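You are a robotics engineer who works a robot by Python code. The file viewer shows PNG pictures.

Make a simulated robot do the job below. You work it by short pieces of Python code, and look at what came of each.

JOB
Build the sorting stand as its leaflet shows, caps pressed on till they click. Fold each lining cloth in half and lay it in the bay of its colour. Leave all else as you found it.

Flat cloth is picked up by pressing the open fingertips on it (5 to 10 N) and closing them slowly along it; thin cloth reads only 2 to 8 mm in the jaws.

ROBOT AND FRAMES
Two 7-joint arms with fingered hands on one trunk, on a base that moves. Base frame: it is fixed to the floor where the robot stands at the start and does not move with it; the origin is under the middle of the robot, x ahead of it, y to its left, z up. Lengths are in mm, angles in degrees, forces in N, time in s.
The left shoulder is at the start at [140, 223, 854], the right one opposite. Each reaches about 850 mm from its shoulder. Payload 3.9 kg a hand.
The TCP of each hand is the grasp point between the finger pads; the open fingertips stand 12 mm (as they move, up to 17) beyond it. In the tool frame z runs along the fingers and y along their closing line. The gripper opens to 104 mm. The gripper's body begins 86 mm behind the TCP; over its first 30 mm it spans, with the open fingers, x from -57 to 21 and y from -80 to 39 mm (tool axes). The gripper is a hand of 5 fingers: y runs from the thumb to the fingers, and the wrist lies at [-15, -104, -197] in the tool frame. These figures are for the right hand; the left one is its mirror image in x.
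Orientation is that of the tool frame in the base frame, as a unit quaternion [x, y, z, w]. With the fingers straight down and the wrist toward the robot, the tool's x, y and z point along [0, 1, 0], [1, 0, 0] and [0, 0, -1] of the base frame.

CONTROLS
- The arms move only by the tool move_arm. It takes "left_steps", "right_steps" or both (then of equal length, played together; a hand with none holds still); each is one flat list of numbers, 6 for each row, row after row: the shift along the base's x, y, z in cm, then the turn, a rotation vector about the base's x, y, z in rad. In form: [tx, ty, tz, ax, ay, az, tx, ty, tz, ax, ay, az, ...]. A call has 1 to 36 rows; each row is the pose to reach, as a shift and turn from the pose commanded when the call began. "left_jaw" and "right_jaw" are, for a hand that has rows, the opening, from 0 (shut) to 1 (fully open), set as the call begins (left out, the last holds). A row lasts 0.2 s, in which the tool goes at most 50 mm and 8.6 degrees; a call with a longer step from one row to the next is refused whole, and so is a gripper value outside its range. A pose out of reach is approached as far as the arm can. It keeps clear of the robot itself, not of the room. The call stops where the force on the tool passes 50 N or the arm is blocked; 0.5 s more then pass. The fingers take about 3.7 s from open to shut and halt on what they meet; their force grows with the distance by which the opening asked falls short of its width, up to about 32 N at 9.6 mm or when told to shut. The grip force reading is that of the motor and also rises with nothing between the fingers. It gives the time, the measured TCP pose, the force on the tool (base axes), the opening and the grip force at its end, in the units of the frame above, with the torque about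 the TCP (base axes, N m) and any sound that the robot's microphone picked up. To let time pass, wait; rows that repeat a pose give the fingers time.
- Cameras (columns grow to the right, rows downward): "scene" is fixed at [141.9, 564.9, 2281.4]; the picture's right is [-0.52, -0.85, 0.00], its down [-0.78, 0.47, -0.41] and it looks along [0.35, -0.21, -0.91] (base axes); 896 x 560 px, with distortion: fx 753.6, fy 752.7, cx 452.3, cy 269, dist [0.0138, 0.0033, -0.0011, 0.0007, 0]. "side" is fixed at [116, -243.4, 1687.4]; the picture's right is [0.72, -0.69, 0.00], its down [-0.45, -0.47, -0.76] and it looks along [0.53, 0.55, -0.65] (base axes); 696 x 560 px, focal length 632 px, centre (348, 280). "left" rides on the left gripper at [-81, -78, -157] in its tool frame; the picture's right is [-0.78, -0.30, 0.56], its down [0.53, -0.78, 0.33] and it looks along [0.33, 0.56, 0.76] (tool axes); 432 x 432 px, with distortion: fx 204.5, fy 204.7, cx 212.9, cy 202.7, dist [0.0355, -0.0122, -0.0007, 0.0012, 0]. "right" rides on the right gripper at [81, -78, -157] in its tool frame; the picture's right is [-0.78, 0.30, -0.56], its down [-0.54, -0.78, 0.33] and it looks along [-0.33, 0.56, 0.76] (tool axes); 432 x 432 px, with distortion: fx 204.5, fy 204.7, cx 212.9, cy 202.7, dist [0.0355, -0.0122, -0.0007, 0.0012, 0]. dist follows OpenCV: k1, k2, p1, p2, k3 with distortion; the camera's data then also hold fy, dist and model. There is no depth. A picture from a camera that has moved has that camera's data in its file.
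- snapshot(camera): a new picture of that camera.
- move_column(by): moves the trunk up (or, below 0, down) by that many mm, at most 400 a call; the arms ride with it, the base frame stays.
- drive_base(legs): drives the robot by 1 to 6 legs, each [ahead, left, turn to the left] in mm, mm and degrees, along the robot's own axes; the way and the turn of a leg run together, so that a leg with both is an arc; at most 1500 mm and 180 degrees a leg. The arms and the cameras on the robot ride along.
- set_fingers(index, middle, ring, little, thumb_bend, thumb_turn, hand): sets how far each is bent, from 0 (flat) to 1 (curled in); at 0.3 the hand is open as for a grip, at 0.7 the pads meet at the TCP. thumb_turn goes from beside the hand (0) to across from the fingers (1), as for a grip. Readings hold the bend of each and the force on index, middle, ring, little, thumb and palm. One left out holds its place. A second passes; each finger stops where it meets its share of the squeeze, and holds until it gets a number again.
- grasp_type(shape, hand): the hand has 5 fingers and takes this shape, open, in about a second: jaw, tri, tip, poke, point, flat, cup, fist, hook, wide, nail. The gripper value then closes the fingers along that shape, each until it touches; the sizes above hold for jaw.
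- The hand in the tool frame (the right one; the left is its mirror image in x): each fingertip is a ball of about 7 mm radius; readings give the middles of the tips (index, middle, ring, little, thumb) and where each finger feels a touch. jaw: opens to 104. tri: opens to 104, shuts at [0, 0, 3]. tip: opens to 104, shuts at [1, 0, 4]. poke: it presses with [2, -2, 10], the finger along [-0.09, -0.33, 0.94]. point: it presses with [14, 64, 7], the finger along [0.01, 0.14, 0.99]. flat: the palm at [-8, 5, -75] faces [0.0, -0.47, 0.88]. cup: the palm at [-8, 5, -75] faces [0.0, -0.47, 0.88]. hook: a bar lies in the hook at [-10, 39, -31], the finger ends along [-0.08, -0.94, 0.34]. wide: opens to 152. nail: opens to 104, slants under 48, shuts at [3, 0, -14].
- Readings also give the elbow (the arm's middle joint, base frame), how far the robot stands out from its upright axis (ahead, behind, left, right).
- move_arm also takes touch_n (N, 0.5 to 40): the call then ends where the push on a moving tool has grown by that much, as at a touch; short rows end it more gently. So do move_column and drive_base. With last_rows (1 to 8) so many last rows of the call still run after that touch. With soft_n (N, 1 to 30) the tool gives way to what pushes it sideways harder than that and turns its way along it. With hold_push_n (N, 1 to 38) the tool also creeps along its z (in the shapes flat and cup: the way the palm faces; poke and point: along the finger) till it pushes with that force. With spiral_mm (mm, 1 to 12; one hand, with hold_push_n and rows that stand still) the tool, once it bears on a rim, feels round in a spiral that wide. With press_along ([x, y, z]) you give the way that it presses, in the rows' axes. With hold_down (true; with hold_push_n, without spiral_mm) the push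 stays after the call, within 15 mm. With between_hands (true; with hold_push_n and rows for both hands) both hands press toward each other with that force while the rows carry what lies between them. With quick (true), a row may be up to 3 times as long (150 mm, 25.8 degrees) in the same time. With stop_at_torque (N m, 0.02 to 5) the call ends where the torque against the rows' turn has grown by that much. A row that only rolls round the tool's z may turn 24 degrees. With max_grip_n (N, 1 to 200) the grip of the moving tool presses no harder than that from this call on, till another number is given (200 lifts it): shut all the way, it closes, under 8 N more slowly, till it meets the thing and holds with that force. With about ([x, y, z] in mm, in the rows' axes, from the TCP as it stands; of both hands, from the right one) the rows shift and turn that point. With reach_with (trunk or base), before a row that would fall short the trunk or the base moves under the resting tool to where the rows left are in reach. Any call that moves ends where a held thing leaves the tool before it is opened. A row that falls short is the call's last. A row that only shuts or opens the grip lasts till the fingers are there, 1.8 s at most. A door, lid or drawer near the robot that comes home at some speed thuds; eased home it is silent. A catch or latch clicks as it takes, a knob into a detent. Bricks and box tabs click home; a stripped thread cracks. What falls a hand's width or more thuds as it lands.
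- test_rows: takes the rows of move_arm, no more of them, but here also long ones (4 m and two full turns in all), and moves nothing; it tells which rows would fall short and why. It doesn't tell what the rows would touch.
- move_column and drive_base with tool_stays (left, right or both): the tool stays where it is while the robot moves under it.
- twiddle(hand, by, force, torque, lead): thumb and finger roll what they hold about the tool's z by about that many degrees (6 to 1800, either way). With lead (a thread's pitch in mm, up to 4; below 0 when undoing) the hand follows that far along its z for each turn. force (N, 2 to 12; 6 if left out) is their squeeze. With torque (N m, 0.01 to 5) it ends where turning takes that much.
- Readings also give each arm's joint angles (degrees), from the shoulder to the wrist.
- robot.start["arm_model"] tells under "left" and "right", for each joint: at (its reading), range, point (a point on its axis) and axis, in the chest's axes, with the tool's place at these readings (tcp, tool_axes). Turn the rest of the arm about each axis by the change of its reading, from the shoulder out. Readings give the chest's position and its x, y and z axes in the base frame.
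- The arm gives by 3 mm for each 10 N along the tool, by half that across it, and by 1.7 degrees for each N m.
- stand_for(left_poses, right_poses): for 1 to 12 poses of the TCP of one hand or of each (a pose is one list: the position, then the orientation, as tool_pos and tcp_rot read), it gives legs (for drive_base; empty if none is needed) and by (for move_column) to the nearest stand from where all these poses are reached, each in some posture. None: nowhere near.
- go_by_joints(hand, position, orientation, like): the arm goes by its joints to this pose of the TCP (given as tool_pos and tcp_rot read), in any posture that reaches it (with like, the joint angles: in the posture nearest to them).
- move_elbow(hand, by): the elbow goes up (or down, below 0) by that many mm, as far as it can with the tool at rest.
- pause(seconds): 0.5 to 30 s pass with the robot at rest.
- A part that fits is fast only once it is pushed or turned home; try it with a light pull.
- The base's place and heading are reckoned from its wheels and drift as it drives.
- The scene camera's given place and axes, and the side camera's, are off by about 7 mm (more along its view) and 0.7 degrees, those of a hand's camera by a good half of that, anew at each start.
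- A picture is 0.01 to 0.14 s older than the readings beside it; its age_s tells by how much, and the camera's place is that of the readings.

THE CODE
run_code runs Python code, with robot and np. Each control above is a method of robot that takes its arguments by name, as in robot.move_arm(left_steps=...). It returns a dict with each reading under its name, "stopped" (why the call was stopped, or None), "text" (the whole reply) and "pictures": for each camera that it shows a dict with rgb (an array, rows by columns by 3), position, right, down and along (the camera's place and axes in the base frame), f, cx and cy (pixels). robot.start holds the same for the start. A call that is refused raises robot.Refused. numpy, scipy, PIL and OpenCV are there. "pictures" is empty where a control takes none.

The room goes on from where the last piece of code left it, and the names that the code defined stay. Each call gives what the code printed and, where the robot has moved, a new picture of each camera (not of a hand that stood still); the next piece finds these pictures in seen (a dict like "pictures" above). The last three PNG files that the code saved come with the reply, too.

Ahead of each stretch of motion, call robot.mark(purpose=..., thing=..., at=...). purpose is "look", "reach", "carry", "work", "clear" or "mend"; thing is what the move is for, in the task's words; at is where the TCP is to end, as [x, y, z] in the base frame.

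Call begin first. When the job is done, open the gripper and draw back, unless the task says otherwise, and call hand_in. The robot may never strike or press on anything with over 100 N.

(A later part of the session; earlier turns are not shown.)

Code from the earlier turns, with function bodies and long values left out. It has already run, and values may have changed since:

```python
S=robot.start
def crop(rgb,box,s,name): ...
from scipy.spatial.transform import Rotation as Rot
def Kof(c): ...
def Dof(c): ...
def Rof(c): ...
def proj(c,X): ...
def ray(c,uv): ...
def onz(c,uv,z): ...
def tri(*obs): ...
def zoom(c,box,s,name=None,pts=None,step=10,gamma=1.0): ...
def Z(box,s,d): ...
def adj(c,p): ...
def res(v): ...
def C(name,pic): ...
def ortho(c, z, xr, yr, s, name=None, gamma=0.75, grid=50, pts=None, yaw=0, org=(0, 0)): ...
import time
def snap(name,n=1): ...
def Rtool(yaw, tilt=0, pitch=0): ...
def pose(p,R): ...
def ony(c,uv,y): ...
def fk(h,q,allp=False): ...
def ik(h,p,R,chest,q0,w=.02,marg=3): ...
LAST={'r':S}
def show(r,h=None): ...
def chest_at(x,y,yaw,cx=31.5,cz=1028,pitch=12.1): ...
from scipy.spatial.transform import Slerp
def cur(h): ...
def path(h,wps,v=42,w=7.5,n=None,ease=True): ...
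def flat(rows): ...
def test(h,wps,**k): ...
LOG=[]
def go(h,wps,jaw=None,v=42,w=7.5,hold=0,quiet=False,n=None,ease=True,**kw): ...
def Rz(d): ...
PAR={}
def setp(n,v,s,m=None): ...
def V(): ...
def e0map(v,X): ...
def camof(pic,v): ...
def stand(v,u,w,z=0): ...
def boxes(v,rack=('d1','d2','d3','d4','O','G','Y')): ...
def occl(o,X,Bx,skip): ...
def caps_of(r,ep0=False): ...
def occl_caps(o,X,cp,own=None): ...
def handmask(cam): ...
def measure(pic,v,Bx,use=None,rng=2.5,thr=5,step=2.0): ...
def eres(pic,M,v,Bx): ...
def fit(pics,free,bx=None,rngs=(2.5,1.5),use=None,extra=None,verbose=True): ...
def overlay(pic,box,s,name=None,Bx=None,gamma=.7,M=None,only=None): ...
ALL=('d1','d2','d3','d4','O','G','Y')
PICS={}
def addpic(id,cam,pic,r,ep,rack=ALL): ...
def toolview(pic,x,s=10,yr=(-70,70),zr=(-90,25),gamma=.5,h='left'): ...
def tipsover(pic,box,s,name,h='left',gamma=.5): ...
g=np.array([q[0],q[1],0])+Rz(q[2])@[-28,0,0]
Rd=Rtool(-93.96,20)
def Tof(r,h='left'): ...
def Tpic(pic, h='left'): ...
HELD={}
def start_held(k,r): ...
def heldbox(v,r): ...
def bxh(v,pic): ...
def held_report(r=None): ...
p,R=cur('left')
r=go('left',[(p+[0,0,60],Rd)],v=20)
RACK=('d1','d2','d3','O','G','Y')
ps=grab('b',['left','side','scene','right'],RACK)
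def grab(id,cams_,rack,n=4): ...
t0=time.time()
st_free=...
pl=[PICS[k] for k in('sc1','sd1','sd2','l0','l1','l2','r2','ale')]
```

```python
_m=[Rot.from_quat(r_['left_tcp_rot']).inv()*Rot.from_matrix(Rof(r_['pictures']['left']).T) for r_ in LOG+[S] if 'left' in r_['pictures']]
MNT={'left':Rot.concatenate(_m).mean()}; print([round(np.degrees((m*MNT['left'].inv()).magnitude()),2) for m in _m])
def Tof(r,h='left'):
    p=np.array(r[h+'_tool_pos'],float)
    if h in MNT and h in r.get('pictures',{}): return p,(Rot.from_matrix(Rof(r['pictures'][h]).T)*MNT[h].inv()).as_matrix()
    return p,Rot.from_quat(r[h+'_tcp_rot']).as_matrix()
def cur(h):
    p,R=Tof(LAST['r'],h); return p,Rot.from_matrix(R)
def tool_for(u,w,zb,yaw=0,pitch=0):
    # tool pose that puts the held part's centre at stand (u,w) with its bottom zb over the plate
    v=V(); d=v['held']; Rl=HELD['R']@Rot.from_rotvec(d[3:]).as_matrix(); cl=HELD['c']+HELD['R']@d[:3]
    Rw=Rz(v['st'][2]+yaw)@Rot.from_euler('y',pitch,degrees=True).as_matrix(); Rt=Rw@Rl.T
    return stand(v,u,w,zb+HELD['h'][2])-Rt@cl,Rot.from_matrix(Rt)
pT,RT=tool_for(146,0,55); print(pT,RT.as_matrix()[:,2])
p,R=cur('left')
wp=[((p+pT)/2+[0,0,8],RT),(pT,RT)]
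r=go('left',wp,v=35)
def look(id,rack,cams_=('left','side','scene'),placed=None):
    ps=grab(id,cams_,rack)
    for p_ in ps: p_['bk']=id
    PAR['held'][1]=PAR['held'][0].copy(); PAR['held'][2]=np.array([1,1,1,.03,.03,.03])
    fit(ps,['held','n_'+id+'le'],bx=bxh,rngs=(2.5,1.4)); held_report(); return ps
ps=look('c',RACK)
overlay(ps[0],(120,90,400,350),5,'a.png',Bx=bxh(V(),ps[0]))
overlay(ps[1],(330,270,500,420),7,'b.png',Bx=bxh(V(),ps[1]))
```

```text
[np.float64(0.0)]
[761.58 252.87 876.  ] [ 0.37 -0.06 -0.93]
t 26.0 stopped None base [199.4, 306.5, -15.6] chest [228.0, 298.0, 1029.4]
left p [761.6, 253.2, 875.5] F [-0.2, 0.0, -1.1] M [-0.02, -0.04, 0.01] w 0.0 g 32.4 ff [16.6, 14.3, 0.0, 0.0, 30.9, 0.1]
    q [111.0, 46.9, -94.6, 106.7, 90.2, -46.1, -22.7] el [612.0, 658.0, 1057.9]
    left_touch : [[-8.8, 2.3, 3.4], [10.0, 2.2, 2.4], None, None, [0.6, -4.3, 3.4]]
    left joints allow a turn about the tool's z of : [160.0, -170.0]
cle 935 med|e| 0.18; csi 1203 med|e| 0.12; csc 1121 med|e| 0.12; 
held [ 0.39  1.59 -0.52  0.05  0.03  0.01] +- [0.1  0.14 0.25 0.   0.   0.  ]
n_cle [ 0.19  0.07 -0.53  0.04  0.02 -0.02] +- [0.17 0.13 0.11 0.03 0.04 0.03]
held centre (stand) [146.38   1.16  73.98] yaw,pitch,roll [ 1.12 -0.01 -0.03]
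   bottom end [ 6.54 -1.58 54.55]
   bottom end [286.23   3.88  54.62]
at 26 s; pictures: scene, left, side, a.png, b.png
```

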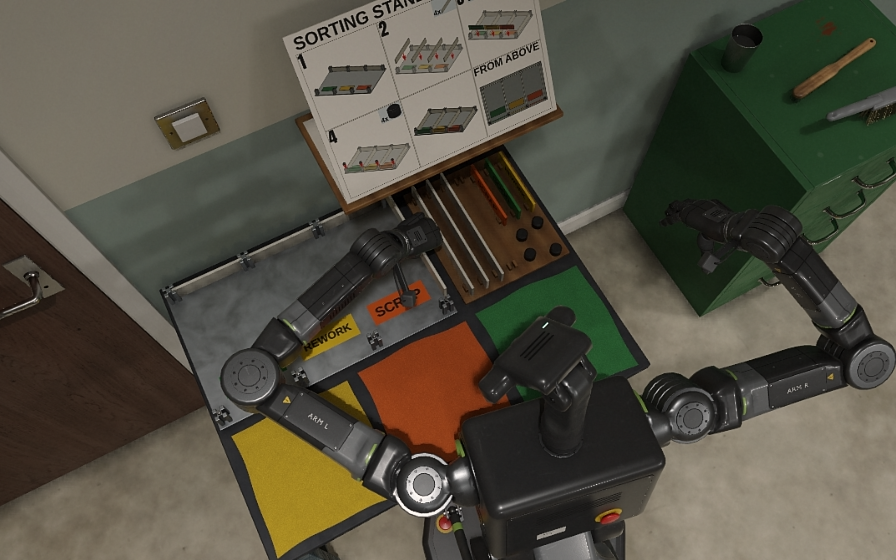

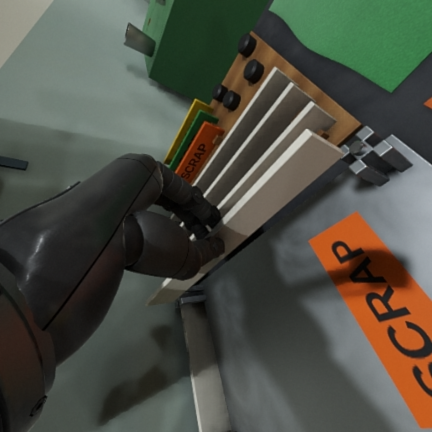

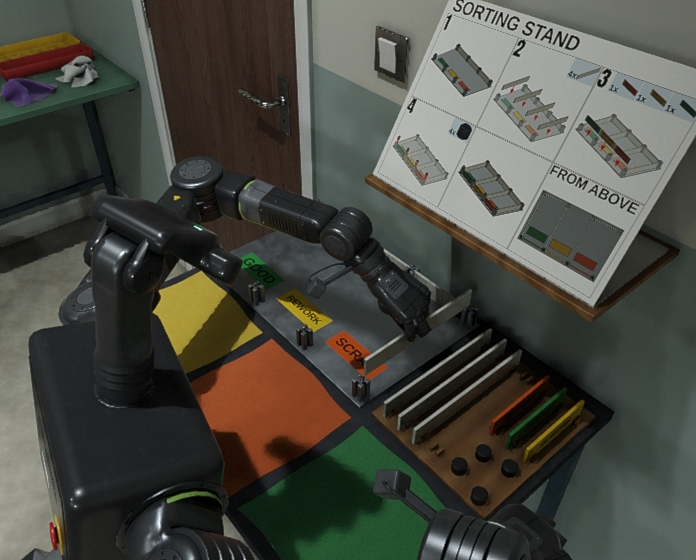

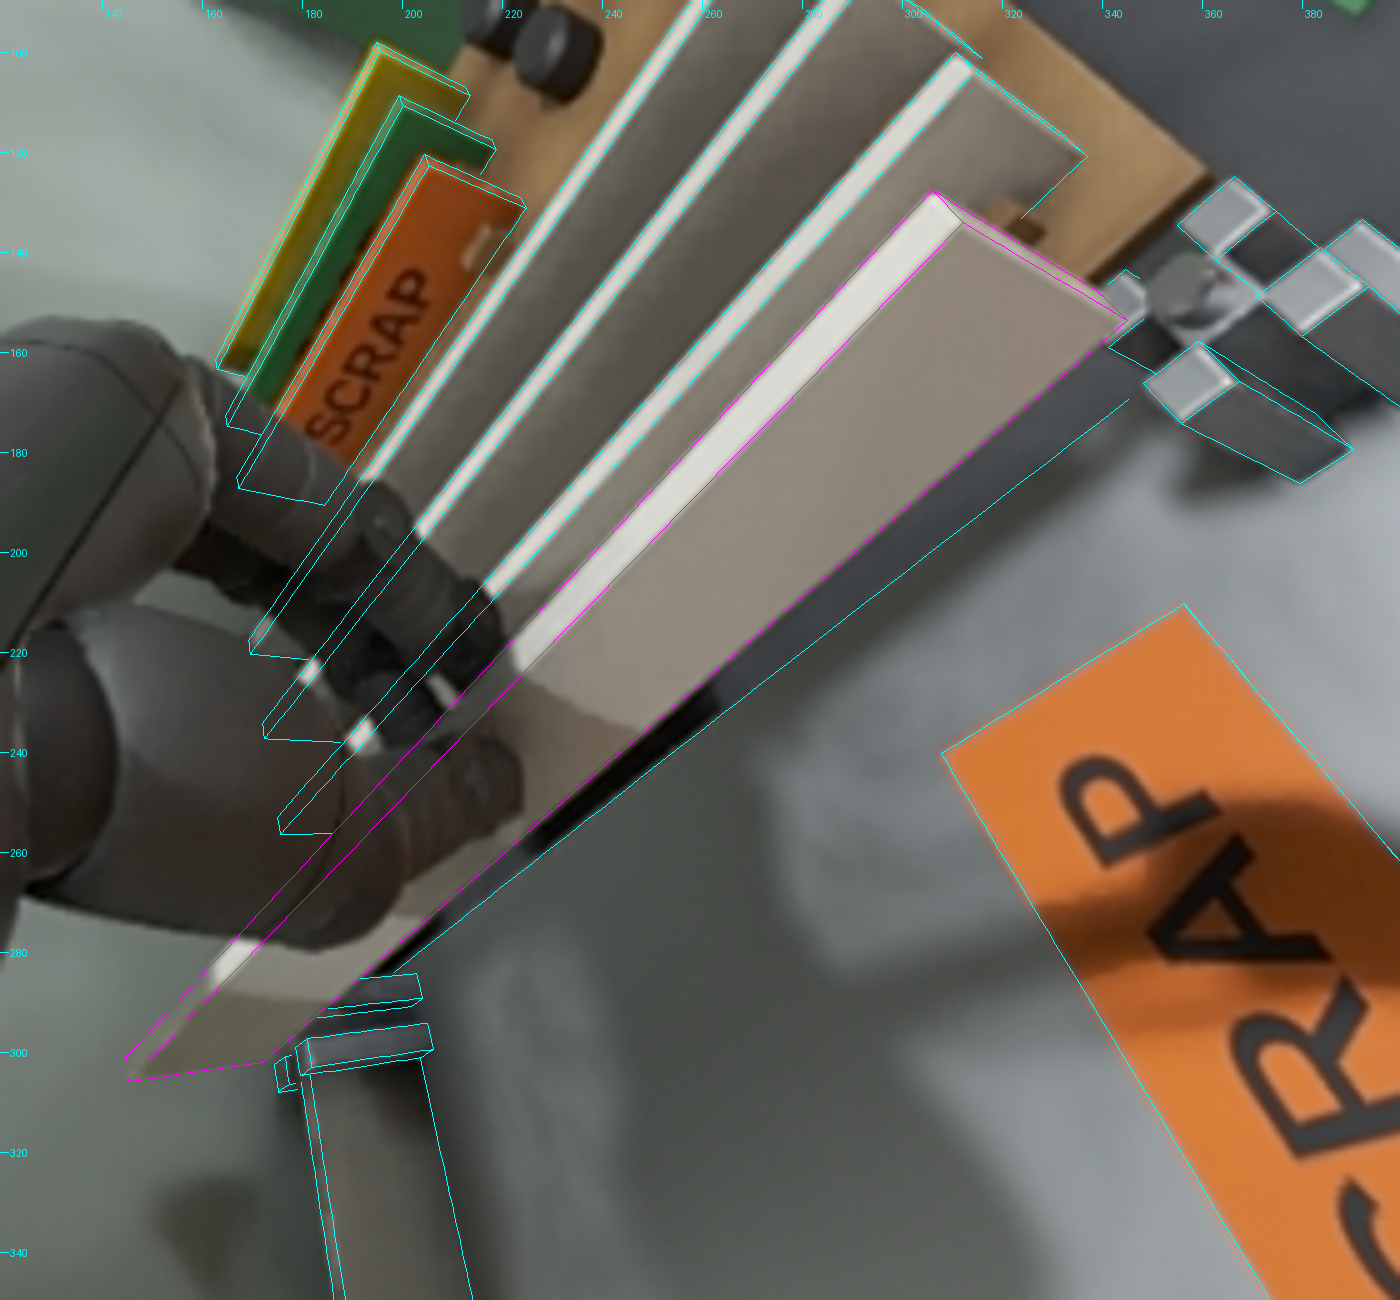

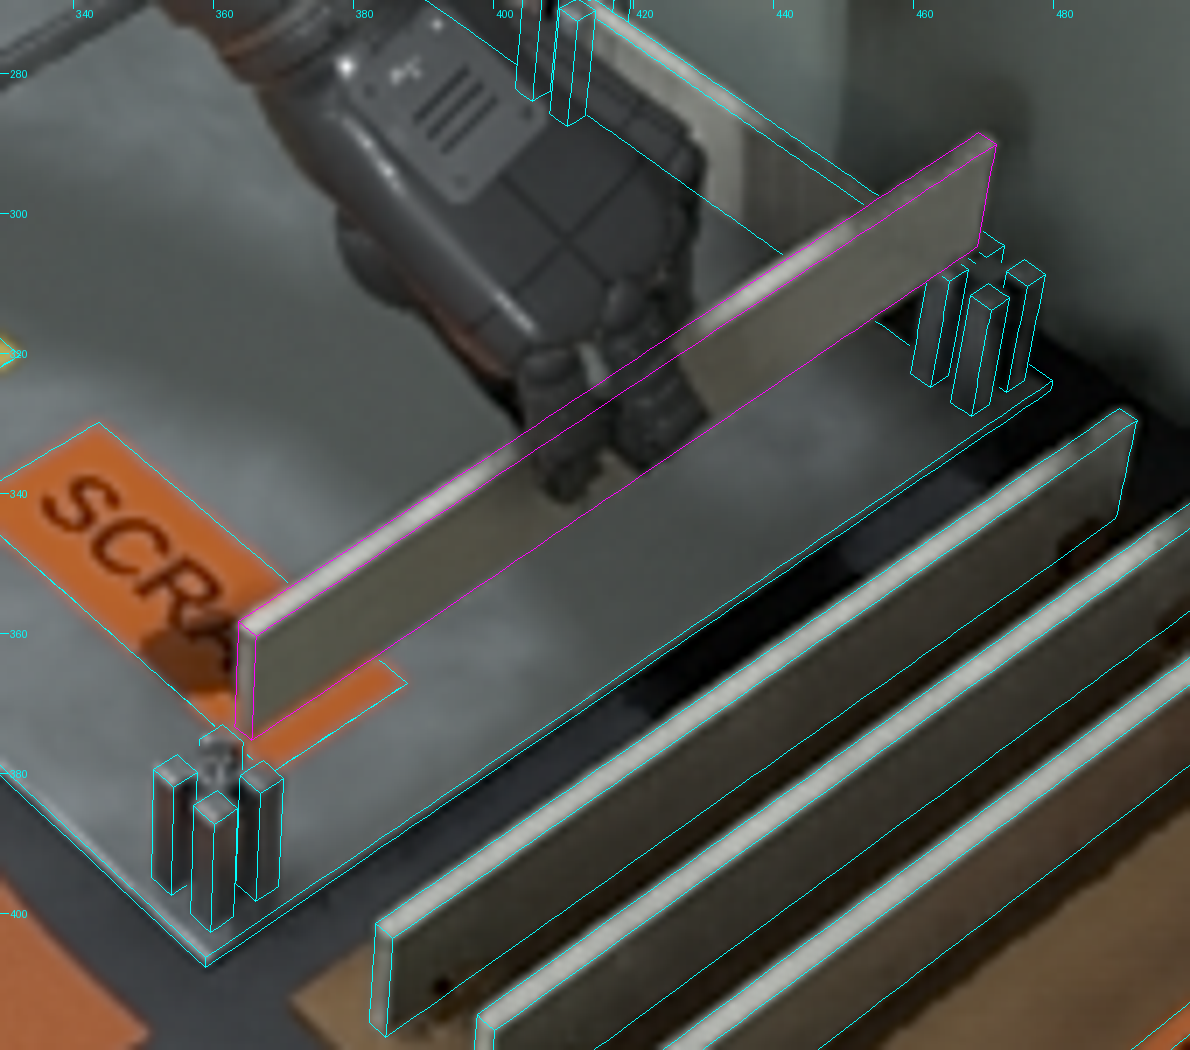

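```python
_m=[Rot.from_quat(p_['r']['left_tcp_rot']).inv()*Rot.from_matrix(Rof(p_['pic']).T) for p_ in PICS.values() if p_['cam']=='left']
MNT={'left':Rot.concatenate(_m).mean()}; print([round(float(np.degrees((m*MNT['left'].inv()).magnitude())),2) for m in _m])
def grab(id,cams_,rack,n=4):
    out=[]
    for c in cams_:
        pic=snap(c,n); LAST['r']['pictures'][c]=pic
        out.append(addpic(id+c[:2],c,pic,LAST['r'],0 if c in('scene','side') else 1,rack))
    return out
ps=look('c',RACK)
pT,RT=tool_for(146,0,48); p2,R2=tool_for(146,0,36)
r=go('left',[(pT,RT),(p2,R2)],v=4,w=.6,ease=False,touch_n=3)
ps=look('d',RACK)
overlay(ps[0],(120,90,400,350),5,'a.png',Bx=bxh(V(),ps[0]),only=lambda n:n=='held')
overlay(ps[1],(330,270,500,420),7,'b.png',Bx=bxh(V(),ps[1]),only=lambda n:n=='held')
```

```text
[0.1, 0.08, 0.06, 0.08, 0.04, 0.08]
cle 935 med|e| 0.19; csi 1210 med|e| 0.12; csc 1120 med|e| 0.12; 
held [ 0.38  1.6  -0.52  0.05  0.03  0.01] +- [0.1  0.14 0.25 0.   0.   0.  ]
n_cle [ 0.18  0.07 -0.54  0.04  0.02 -0.02] +- [0.17 0.13 0.11 0.03 0.04 0.03]
held centre (stand) [146.38   1.18  73.99] yaw,pitch,roll [ 1.13 -0.02 -0.03]
   bottom end [ 6.54 -1.59 54.56]
   bottom end [286.23   3.93  54.64]
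t 27.4 stopped None base [199.4, 306.5, -15.6] chest [228.0, 298.1, 1029.4]
left p [761.7, 252.2, 857.2] F [-0.4, 0.6, -0.8] M [0.02, -0.06, 0.03] w 0.0 g 31.7 ff [16.2, 14.5, 0.0, 0.1, 31.1, 0.1]
    q [108.8, 46.7, -95.1, 106.4, 89.2, -44.6, -24.0] el [614.0, 657.0, 1049.0]
    left_touch : [[-8.6, 2.3, 4.3], [9.6, 1.7, 2.0], None, None, [0.4, -3.5, 2.8]]
    left joints allow a turn about the tool's z of : [160.0, -170.0]
dle 895 med|e| 0.20; dsi 1215 med|e| 0.12; dsc 1127 med|e| 0.12; 
held [ 0.21  1.14 -0.39  0.05  0.03  0.  ] +- [0.1  0.14 0.25 0.01 0.   0.  ]
n_dle [ 0.05 -0.49 -0.26  0.02 -0.03 -0.02] +- [0.16 0.12 0.11 0.03 0.03 0.03]
held centre (stand) [146.38  -0.72  55.81] yaw,pitch,roll [-0.03  0.15  0.47]
   bottom end [ 6.46 -0.47 36.79]
   bottom end [286.2   -0.64  36.05]
at 27 s; pictures: scene, left, side, a.png, b.png
```

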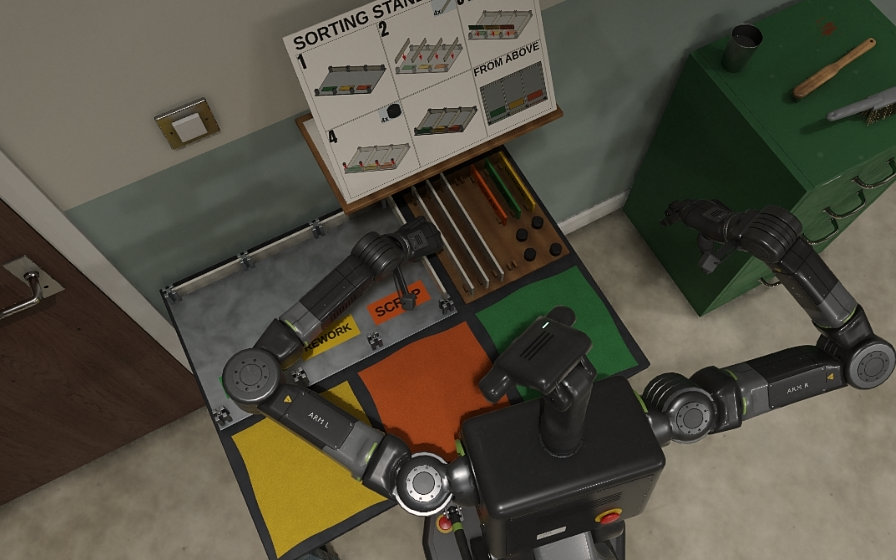

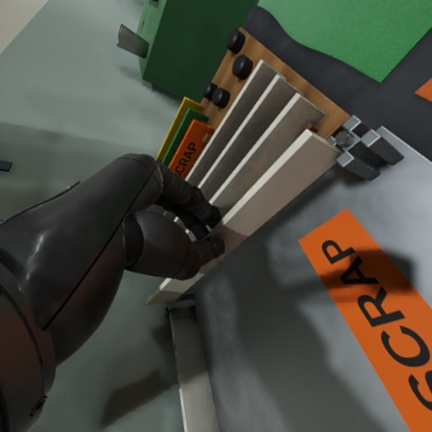

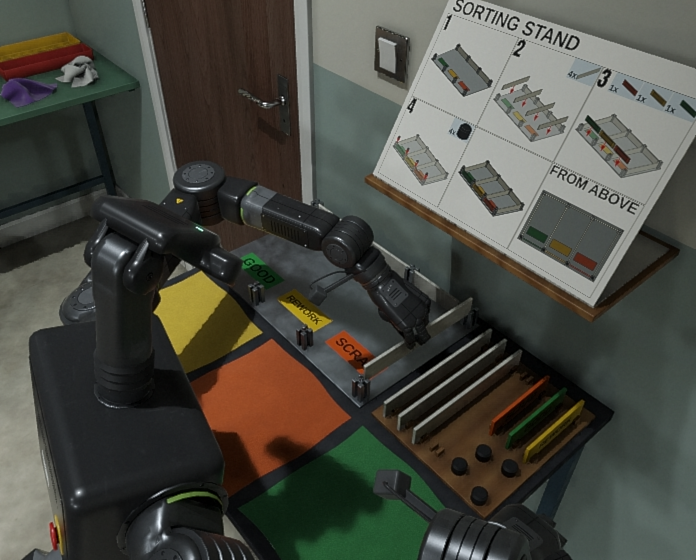

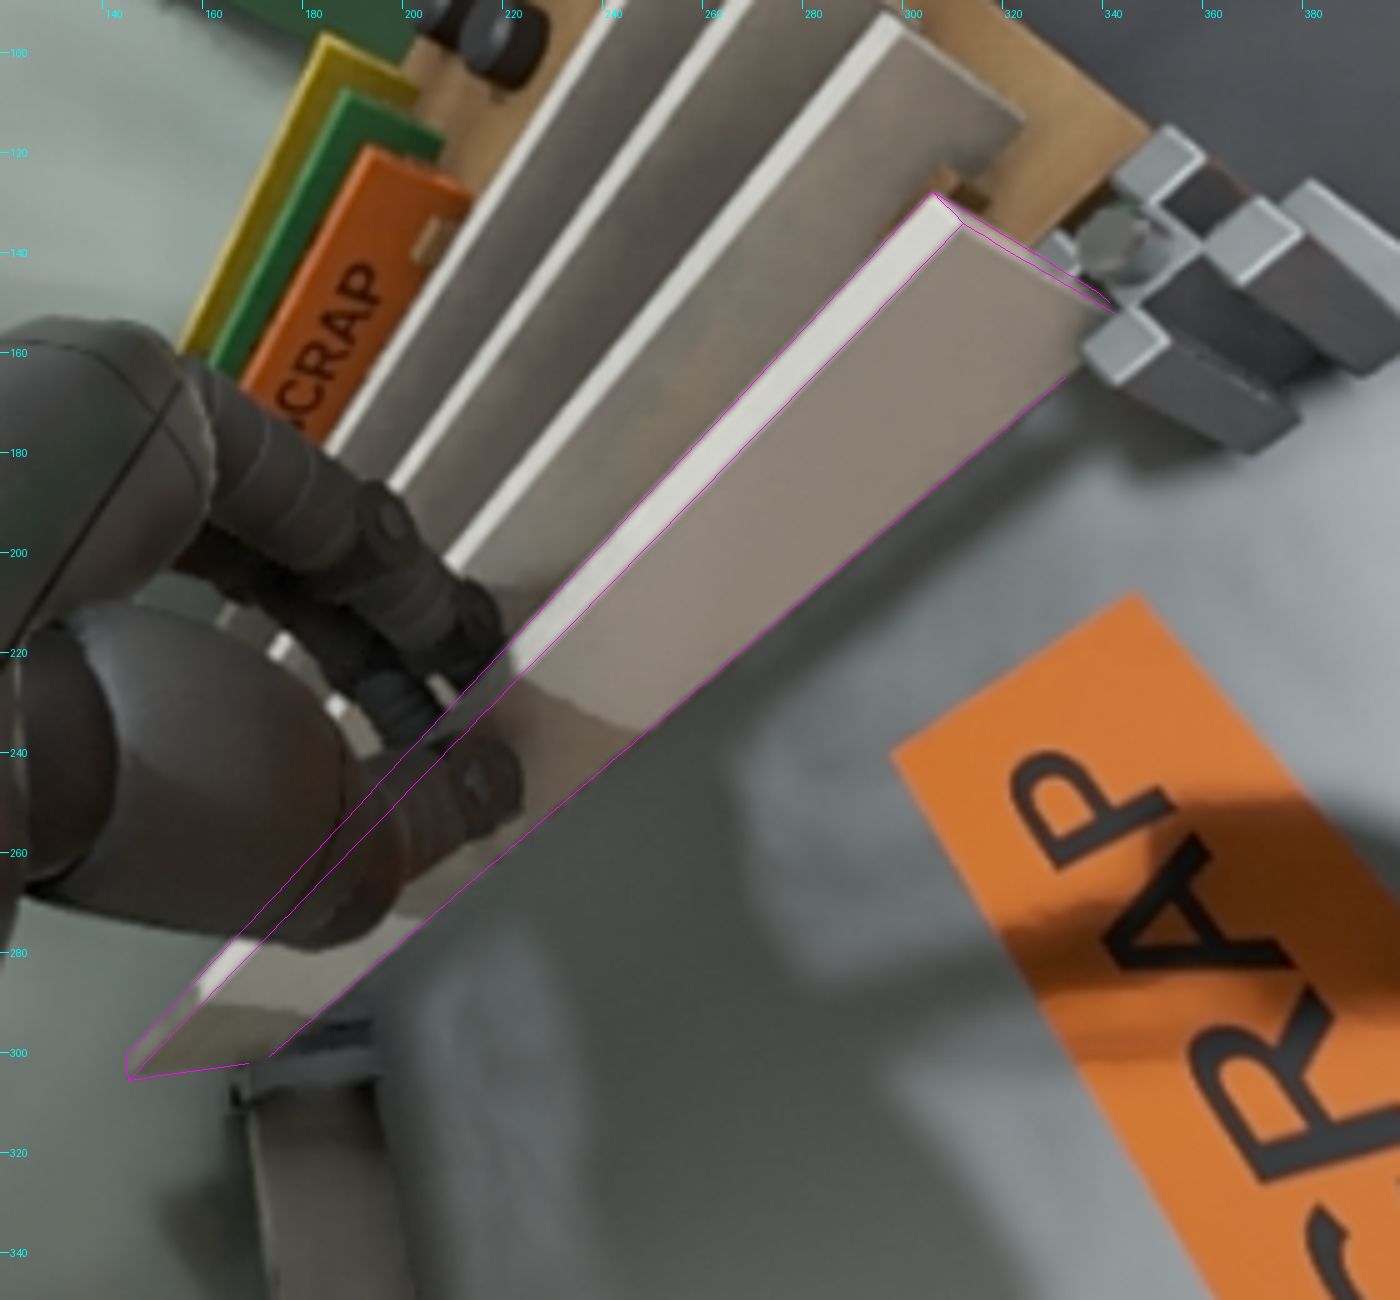

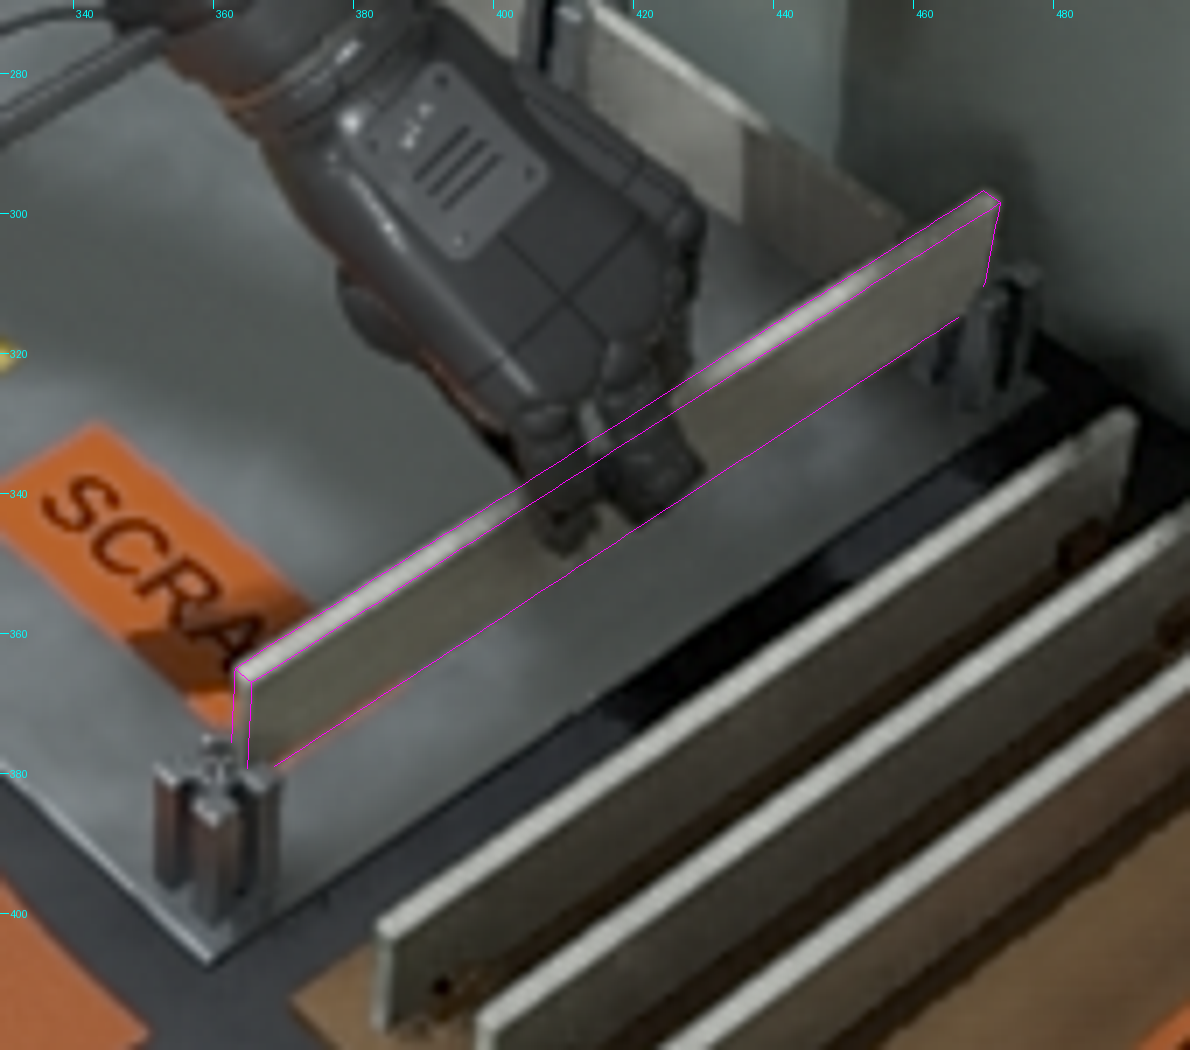

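```python
p2,R2=tool_for(146,0,-2)
r=go('left',[(p2,R2)],v=5,ease=False,touch_n=4); held_report()
```

```text
t 29.8 stopped stopped in row 8 (left hand): the force on the tool changed by as much as was asked; the commanded pose now lies on the row's line, as far along as the tool got base [199.4, 306.5, -15.6] chest [228.0, 297.9, 1028.9]
left p [761.2, 253.0, 821.1] F [-0.4, -0.7, 0.8] M [0.06, 0.0, 0.03] w 0.0 g 31.2 ff [16.9, 14.3, 0.1, 0.0, 31.0, 0.0]
    q [105.7, 47.1, -97.8, 106.8, 85.2, -39.9, -23.3] el [614.1, 658.0, 1034.0]
    left_touch : [[-8.1, 2.6, 3.6], [10.1, 2.2, 2.9], None, None, [2.1, -5.1, 3.2]]
    left joints allow a turn about the tool's z of : [170.0, -160.0]
    stopped in row 8 (left hand) : the force on the tool changed by as much as was asked; the commanded pose now lies on the row's line, as far along as the tool got
held centre (stand) [145.81  -0.08  19.68] yaw,pitch,roll [-0.04  0.21 -0.1 ]
   bottom end [ 5.87 -0.02  0.8 ]
   bottom end [285.61  -0.21  -0.22]
at 30 s; pictures: scene, left, side
```

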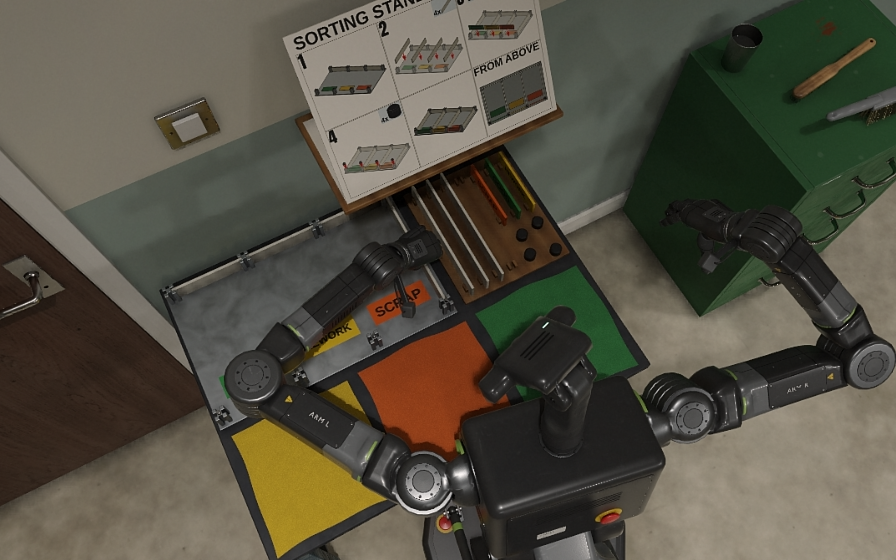

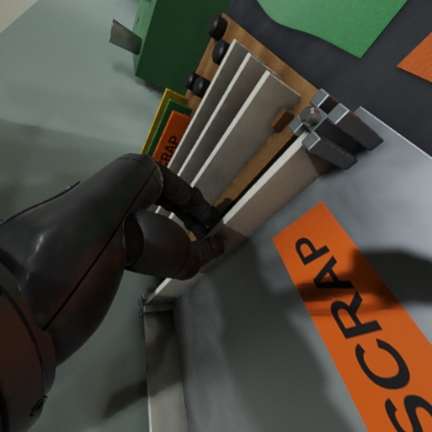

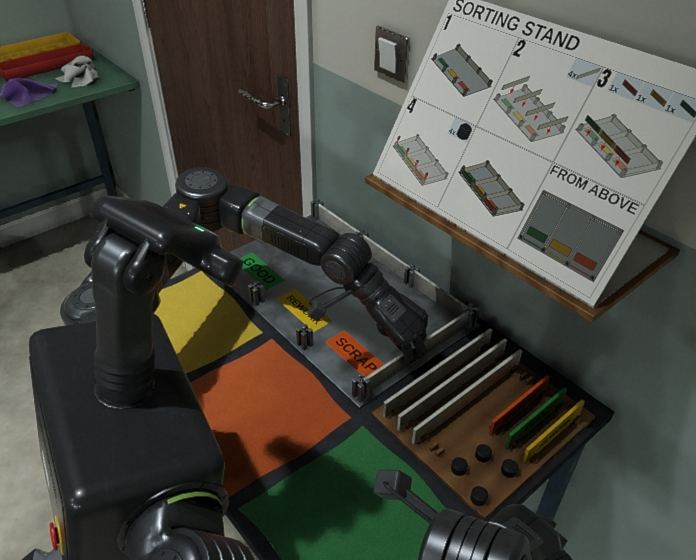

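```python
PLACED={}
_boxes=boxes
def boxes(v,rack=ALL):
    Bx=_boxes(v,[k for k in rack if k in ALL]); R=Rz(v['st'][2]); px,py=v['pitch']; H=v['div'][2]
    for k in rack:
        if k[0]=='S': Bx['x_'+k]=(stand(v,px/2,int(k[1])*py,H/2),R,np.array([140,3,H/2]))
        if k[0]=='F': Bx['x_'+k]=(stand(v,0,(int(k[1])+.5)*py,H/2),R,np.array([3,77,H/2]))
    return Bx
def release(jaw=.145,thing='divider'):
    p,R=cur('left'); robot.mark(purpose='clear',thing=thing,at=[float(x) for x in p+[0,0,40]])
    return go('left',[(p,None)],jaw=jaw,quiet=True)
def fetch(k,du,Rg,thing,zg=824,zup=868):
    v=V(); q=v['r_'+k]; g=np.array([q[0],q[1],0])+Rz(q[2])@[du,-.2,0]; p,R=cur('left')
    robot.mark(purpose='reach',thing=thing,at=[float(g[0]),float(g[1]),zg])
    d=g[:2]-p[:2]; n=d/np.linalg.norm(d)
    wp=[((p[0],p[1],p[2]+24),R),((*(p[:2]+n*25),zup),R if (Rg*R.inv()).magnitude()<.3 else Slerp([0,1],Rot.concatenate([R,Rg]))(.1)),((*(g[:2]-n*25),zup),Rg),((g[0],g[1],zg+24),Rg)]
    r=go('left',wp,quiet=True); assert r['stopped'] is None,r['stopped']
    r=go('left',[((g[0],g[1],zg),Rg)],v=8,touch_n=4,quiet=True); assert r['stopped'] is None,r['stopped']
    r=go('left',[(cur('left')[0],None)],jaw=0,hold=2); start_held(k,r); return r
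def carry_div(j):
    p,R=cur('left'); pT,RT=tool_for(146,j*166,55)
    robot.mark(purpose='carry',thing='divider',at=[float(x) for x in pT-[0,0,55]])
    d=pT[:2]-p[:2]; n=d/np.linalg.norm(d)
    wp=[(p+[0,0,20],R),(p+[0,0,50],R),((*(p[:2]+n*25),p[2]+63),R),((*(pT[:2]-n*30),p[2]+63),RT),(pT,RT)]
    return go('left',wp,v=32)
release(); RACK=('d1','d2','O','G','Y','S0')
r=fetch('d3',-6,Rd,'divider')
assert r['left_grip_force']>20 and min(r['left_finger forces'][:2])>5
r=carry_div(1)
ps=look('e',RACK)
def views(ps):
    c=camof(ps[1],V()); b=bxh(V(),ps[1])['held'][0]; u=proj(c,b).astype(int)
    overlay(ps[0],(120,90,400,350),4,'a.png',Bx=bxh(V(),ps[0]),only=lambda n:n=='held')
    overlay(ps[1],(u[0]-80,u[1]-65,u[0]+80,u[1]+75),6,'b.png',Bx=bxh(V(),ps[1]),only=lambda n:n=='held')
views(ps)
```

```text
t 36.1 stopped None base [199.4, 306.5, -15.6] chest [228.1, 297.1, 1029.2]
left p [767.2, 117.6, 824.4] F [-0.2, -0.7, 0.2] M [0.06, -0.05, 0.05] w 1.4 g 32.3 ff [16.4, 14.7, 0.1, 0.0, 30.7, 0.1]
    q [106.2, 22.1, -97.1, 87.7, 83.7, -44.3, -15.3] el [652.0, 521.0, 1043.0]
    left_mean force : [-0.33, -0.46, 0.02]
    left_touch : [[-9.2, 3.7, 3.9], [8.2, 4.1, 3.2], None, None, [0.3, -2.4, 1.6]]
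    right_mean force : [-0.07, -0.19, -0.13]
    left joints allow a turn about the tool's z of : [100.0, -190.0]
t 39.3 stopped None base [199.4, 306.5, -15.6] chest [227.7, 298.8, 1029.8]
left p [794.4, 418.3, 877.4] F [-0.3, -0.3, -0.9] M [0.05, -0.06, 0.03] w 1.4 g 32.4 ff [15.7, 14.6, 0.0, 0.0, 30.2, 0.0]
    q [106.7, 67.1, -87.8, 102.4, 107.8, -57.0, -53.4] el [543.0, 748.0, 1035.0]
    left_touch : [[-9.1, 3.6, 4.6], [7.9, 4.7, 3.7], None, None, [-0.4, -2.3, 2.4]]
    left joints allow a turn about the tool's z of : [150.0, -180.0]
ele 1211 med|e| 0.22; esi 1116 med|e| 0.13; esc 1172 med|e| 0.12; 
held [-0.5   0.09 -0.15  0.07  0.   -0.  ] +- [0.1  0.13 0.22 0.   0.   0.  ]
n_ele [ 0.53 -0.18 -0.42  0.02  0.   -0.03] +- [0.16 0.12 0.08 0.02 0.03 0.02]
held centre (stand) [145.01 166.92  74.66] yaw,pitch,roll [-0.23  0.04  3.79]
   bottom end [  4.99 168.77  55.32]
   bottom end [285.01 167.66  55.13]
at 39 s; pictures: scene, left, side, a.png, b.png
```

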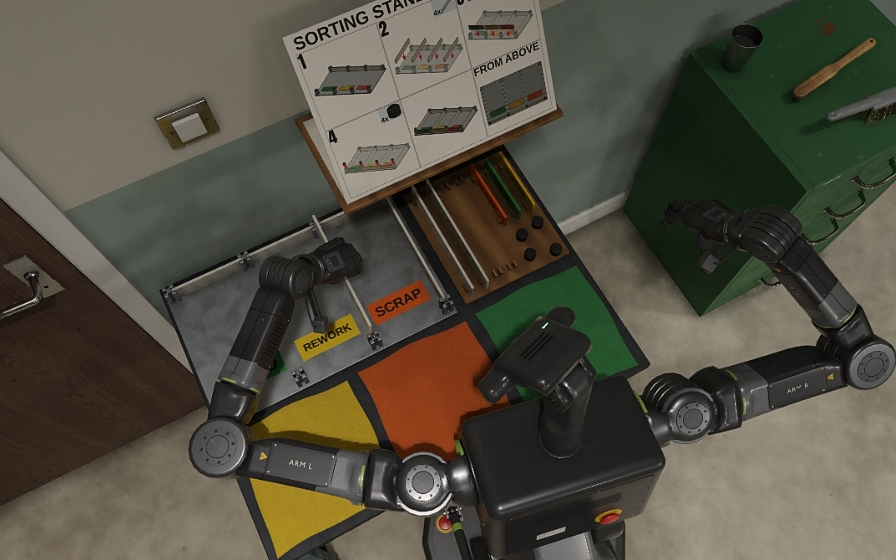

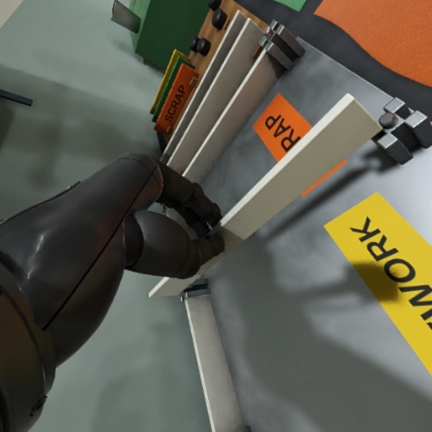

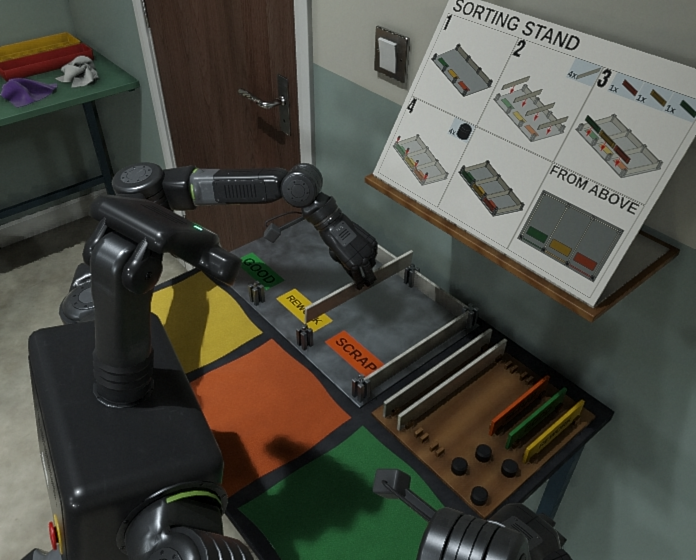

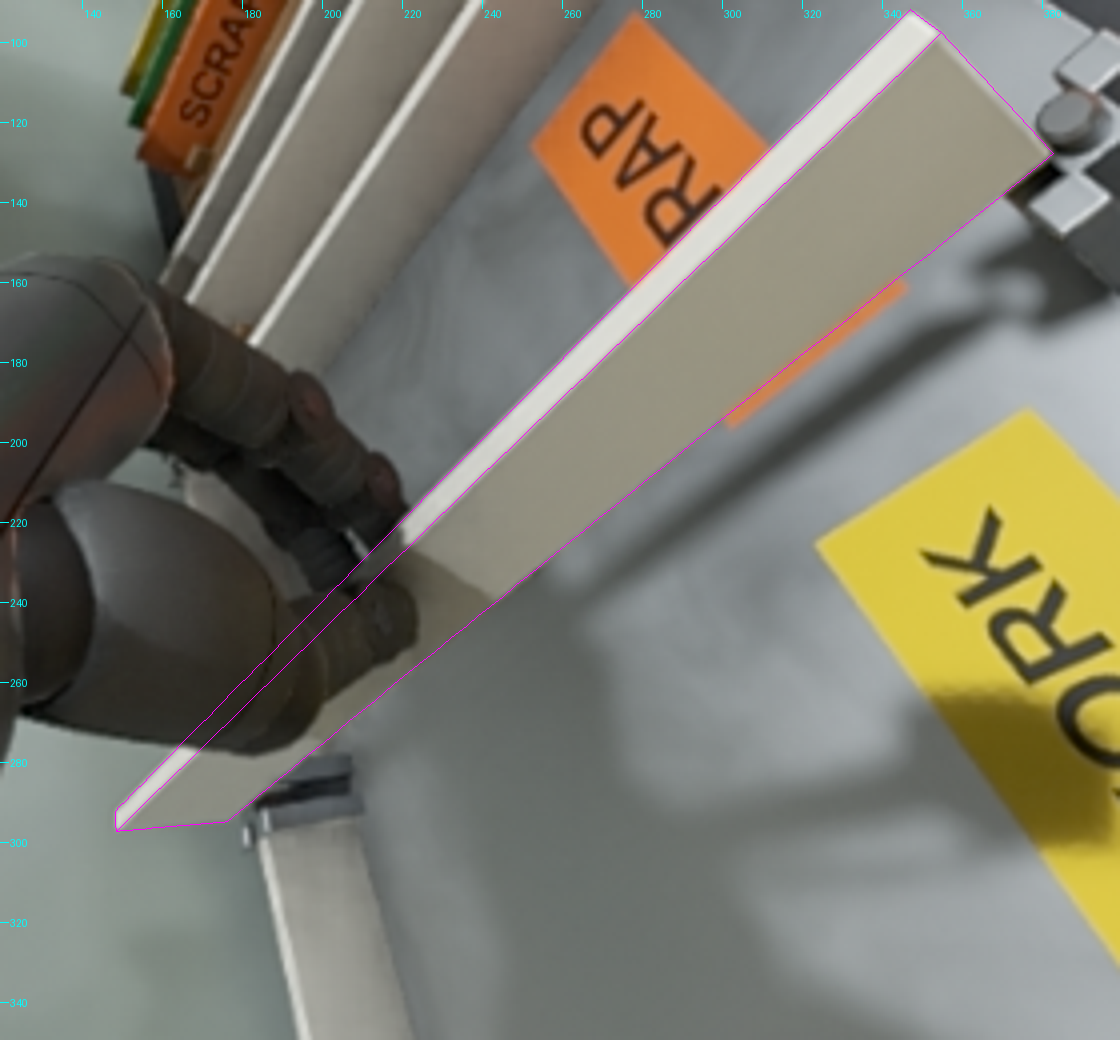

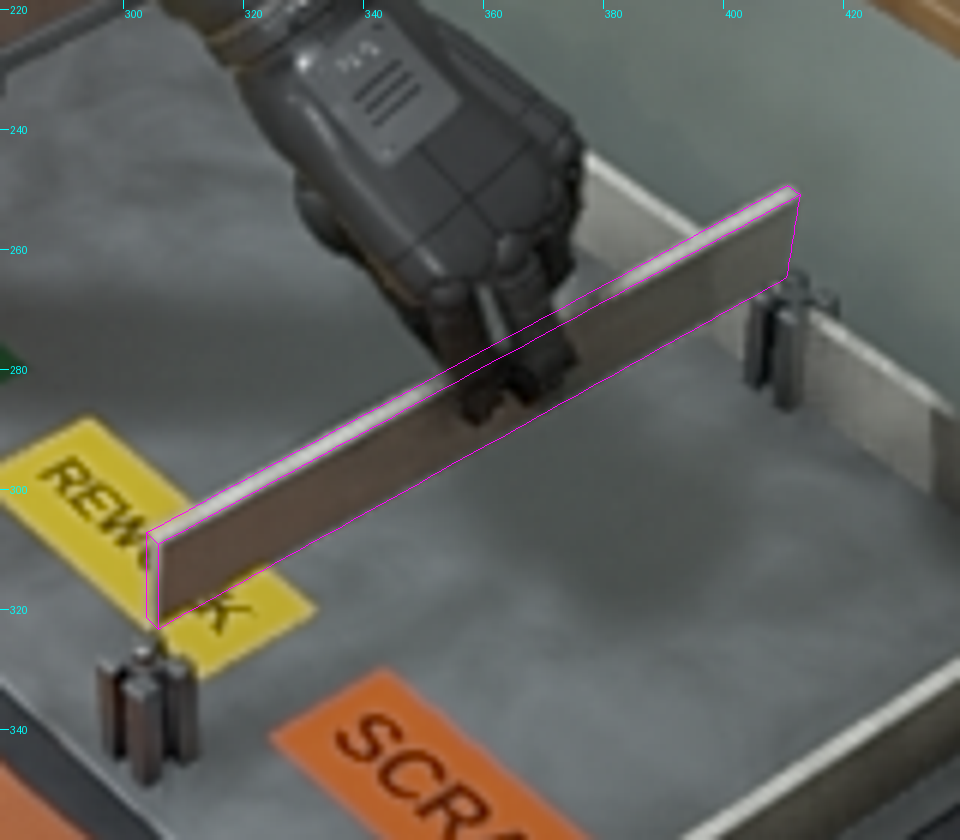

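```python
def ends(r=None):
    v=V(); c,R,h=heldbox(v,r or LAST['r']); Rs=Rz(v['st'][2]); o=stand(v,0,0,0)
    return np.array([Rs.T@(c+R@[s_*h[0],0,-h[2]]-o) for s_ in(-1,1)])
def insert(u,w,id,yaw=0):
    pT,RT=tool_for(u,w,49,yaw); p2,R2=tool_for(u,w,36,yaw)
    r=go('left',[(pT,RT),(p2,R2)],v=4,w=1.5,ease=False,touch_n=3,quiet=True); print(r['stopped'],r['left_contact_force'],r['left_moment'])
    ps=look(id,RACK); views(ps); e=ends()
    if e[:,2].max()<39.5 and r['stopped'] is None:
        p2,R2=tool_for(u,w,-2,yaw); r=go('left',[(p2,R2)],v=5,ease=False,touch_n=4,quiet=True); print(r['stopped'],r['left_contact_force']); held_report()
        return ends()[:,2].max()<2.5
    return False
ok=insert(146,166,'f'); print(ok)
```

```text
None [-2.1, 1.2, 0.3] [0.03, -0.14, -0.03]
fle 1119 med|e| 0.24; fsi 1148 med|e| 0.12; fsc 1183 med|e| 0.12; 
held [-0.99  0.    0.3   0.08 -0.05 -0.  ] +- [0.15 0.15 0.22 0.01 0.   0.  ]
n_fle [ 0.23 -0.26 -0.12 -0.03  0.01 -0.07] +- [0.14 0.11 0.09 0.02 0.03 0.02]
held centre (stand) [145.7  165.45  55.46] yaw,pitch,roll [ 0.   -3.04  0.51]
   bottom end [  6.92 165.62  28.58]
   bottom end [286.55 165.62  43.43]
False
at 42 s; pictures: scene, left, side, a.png, b.png
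```

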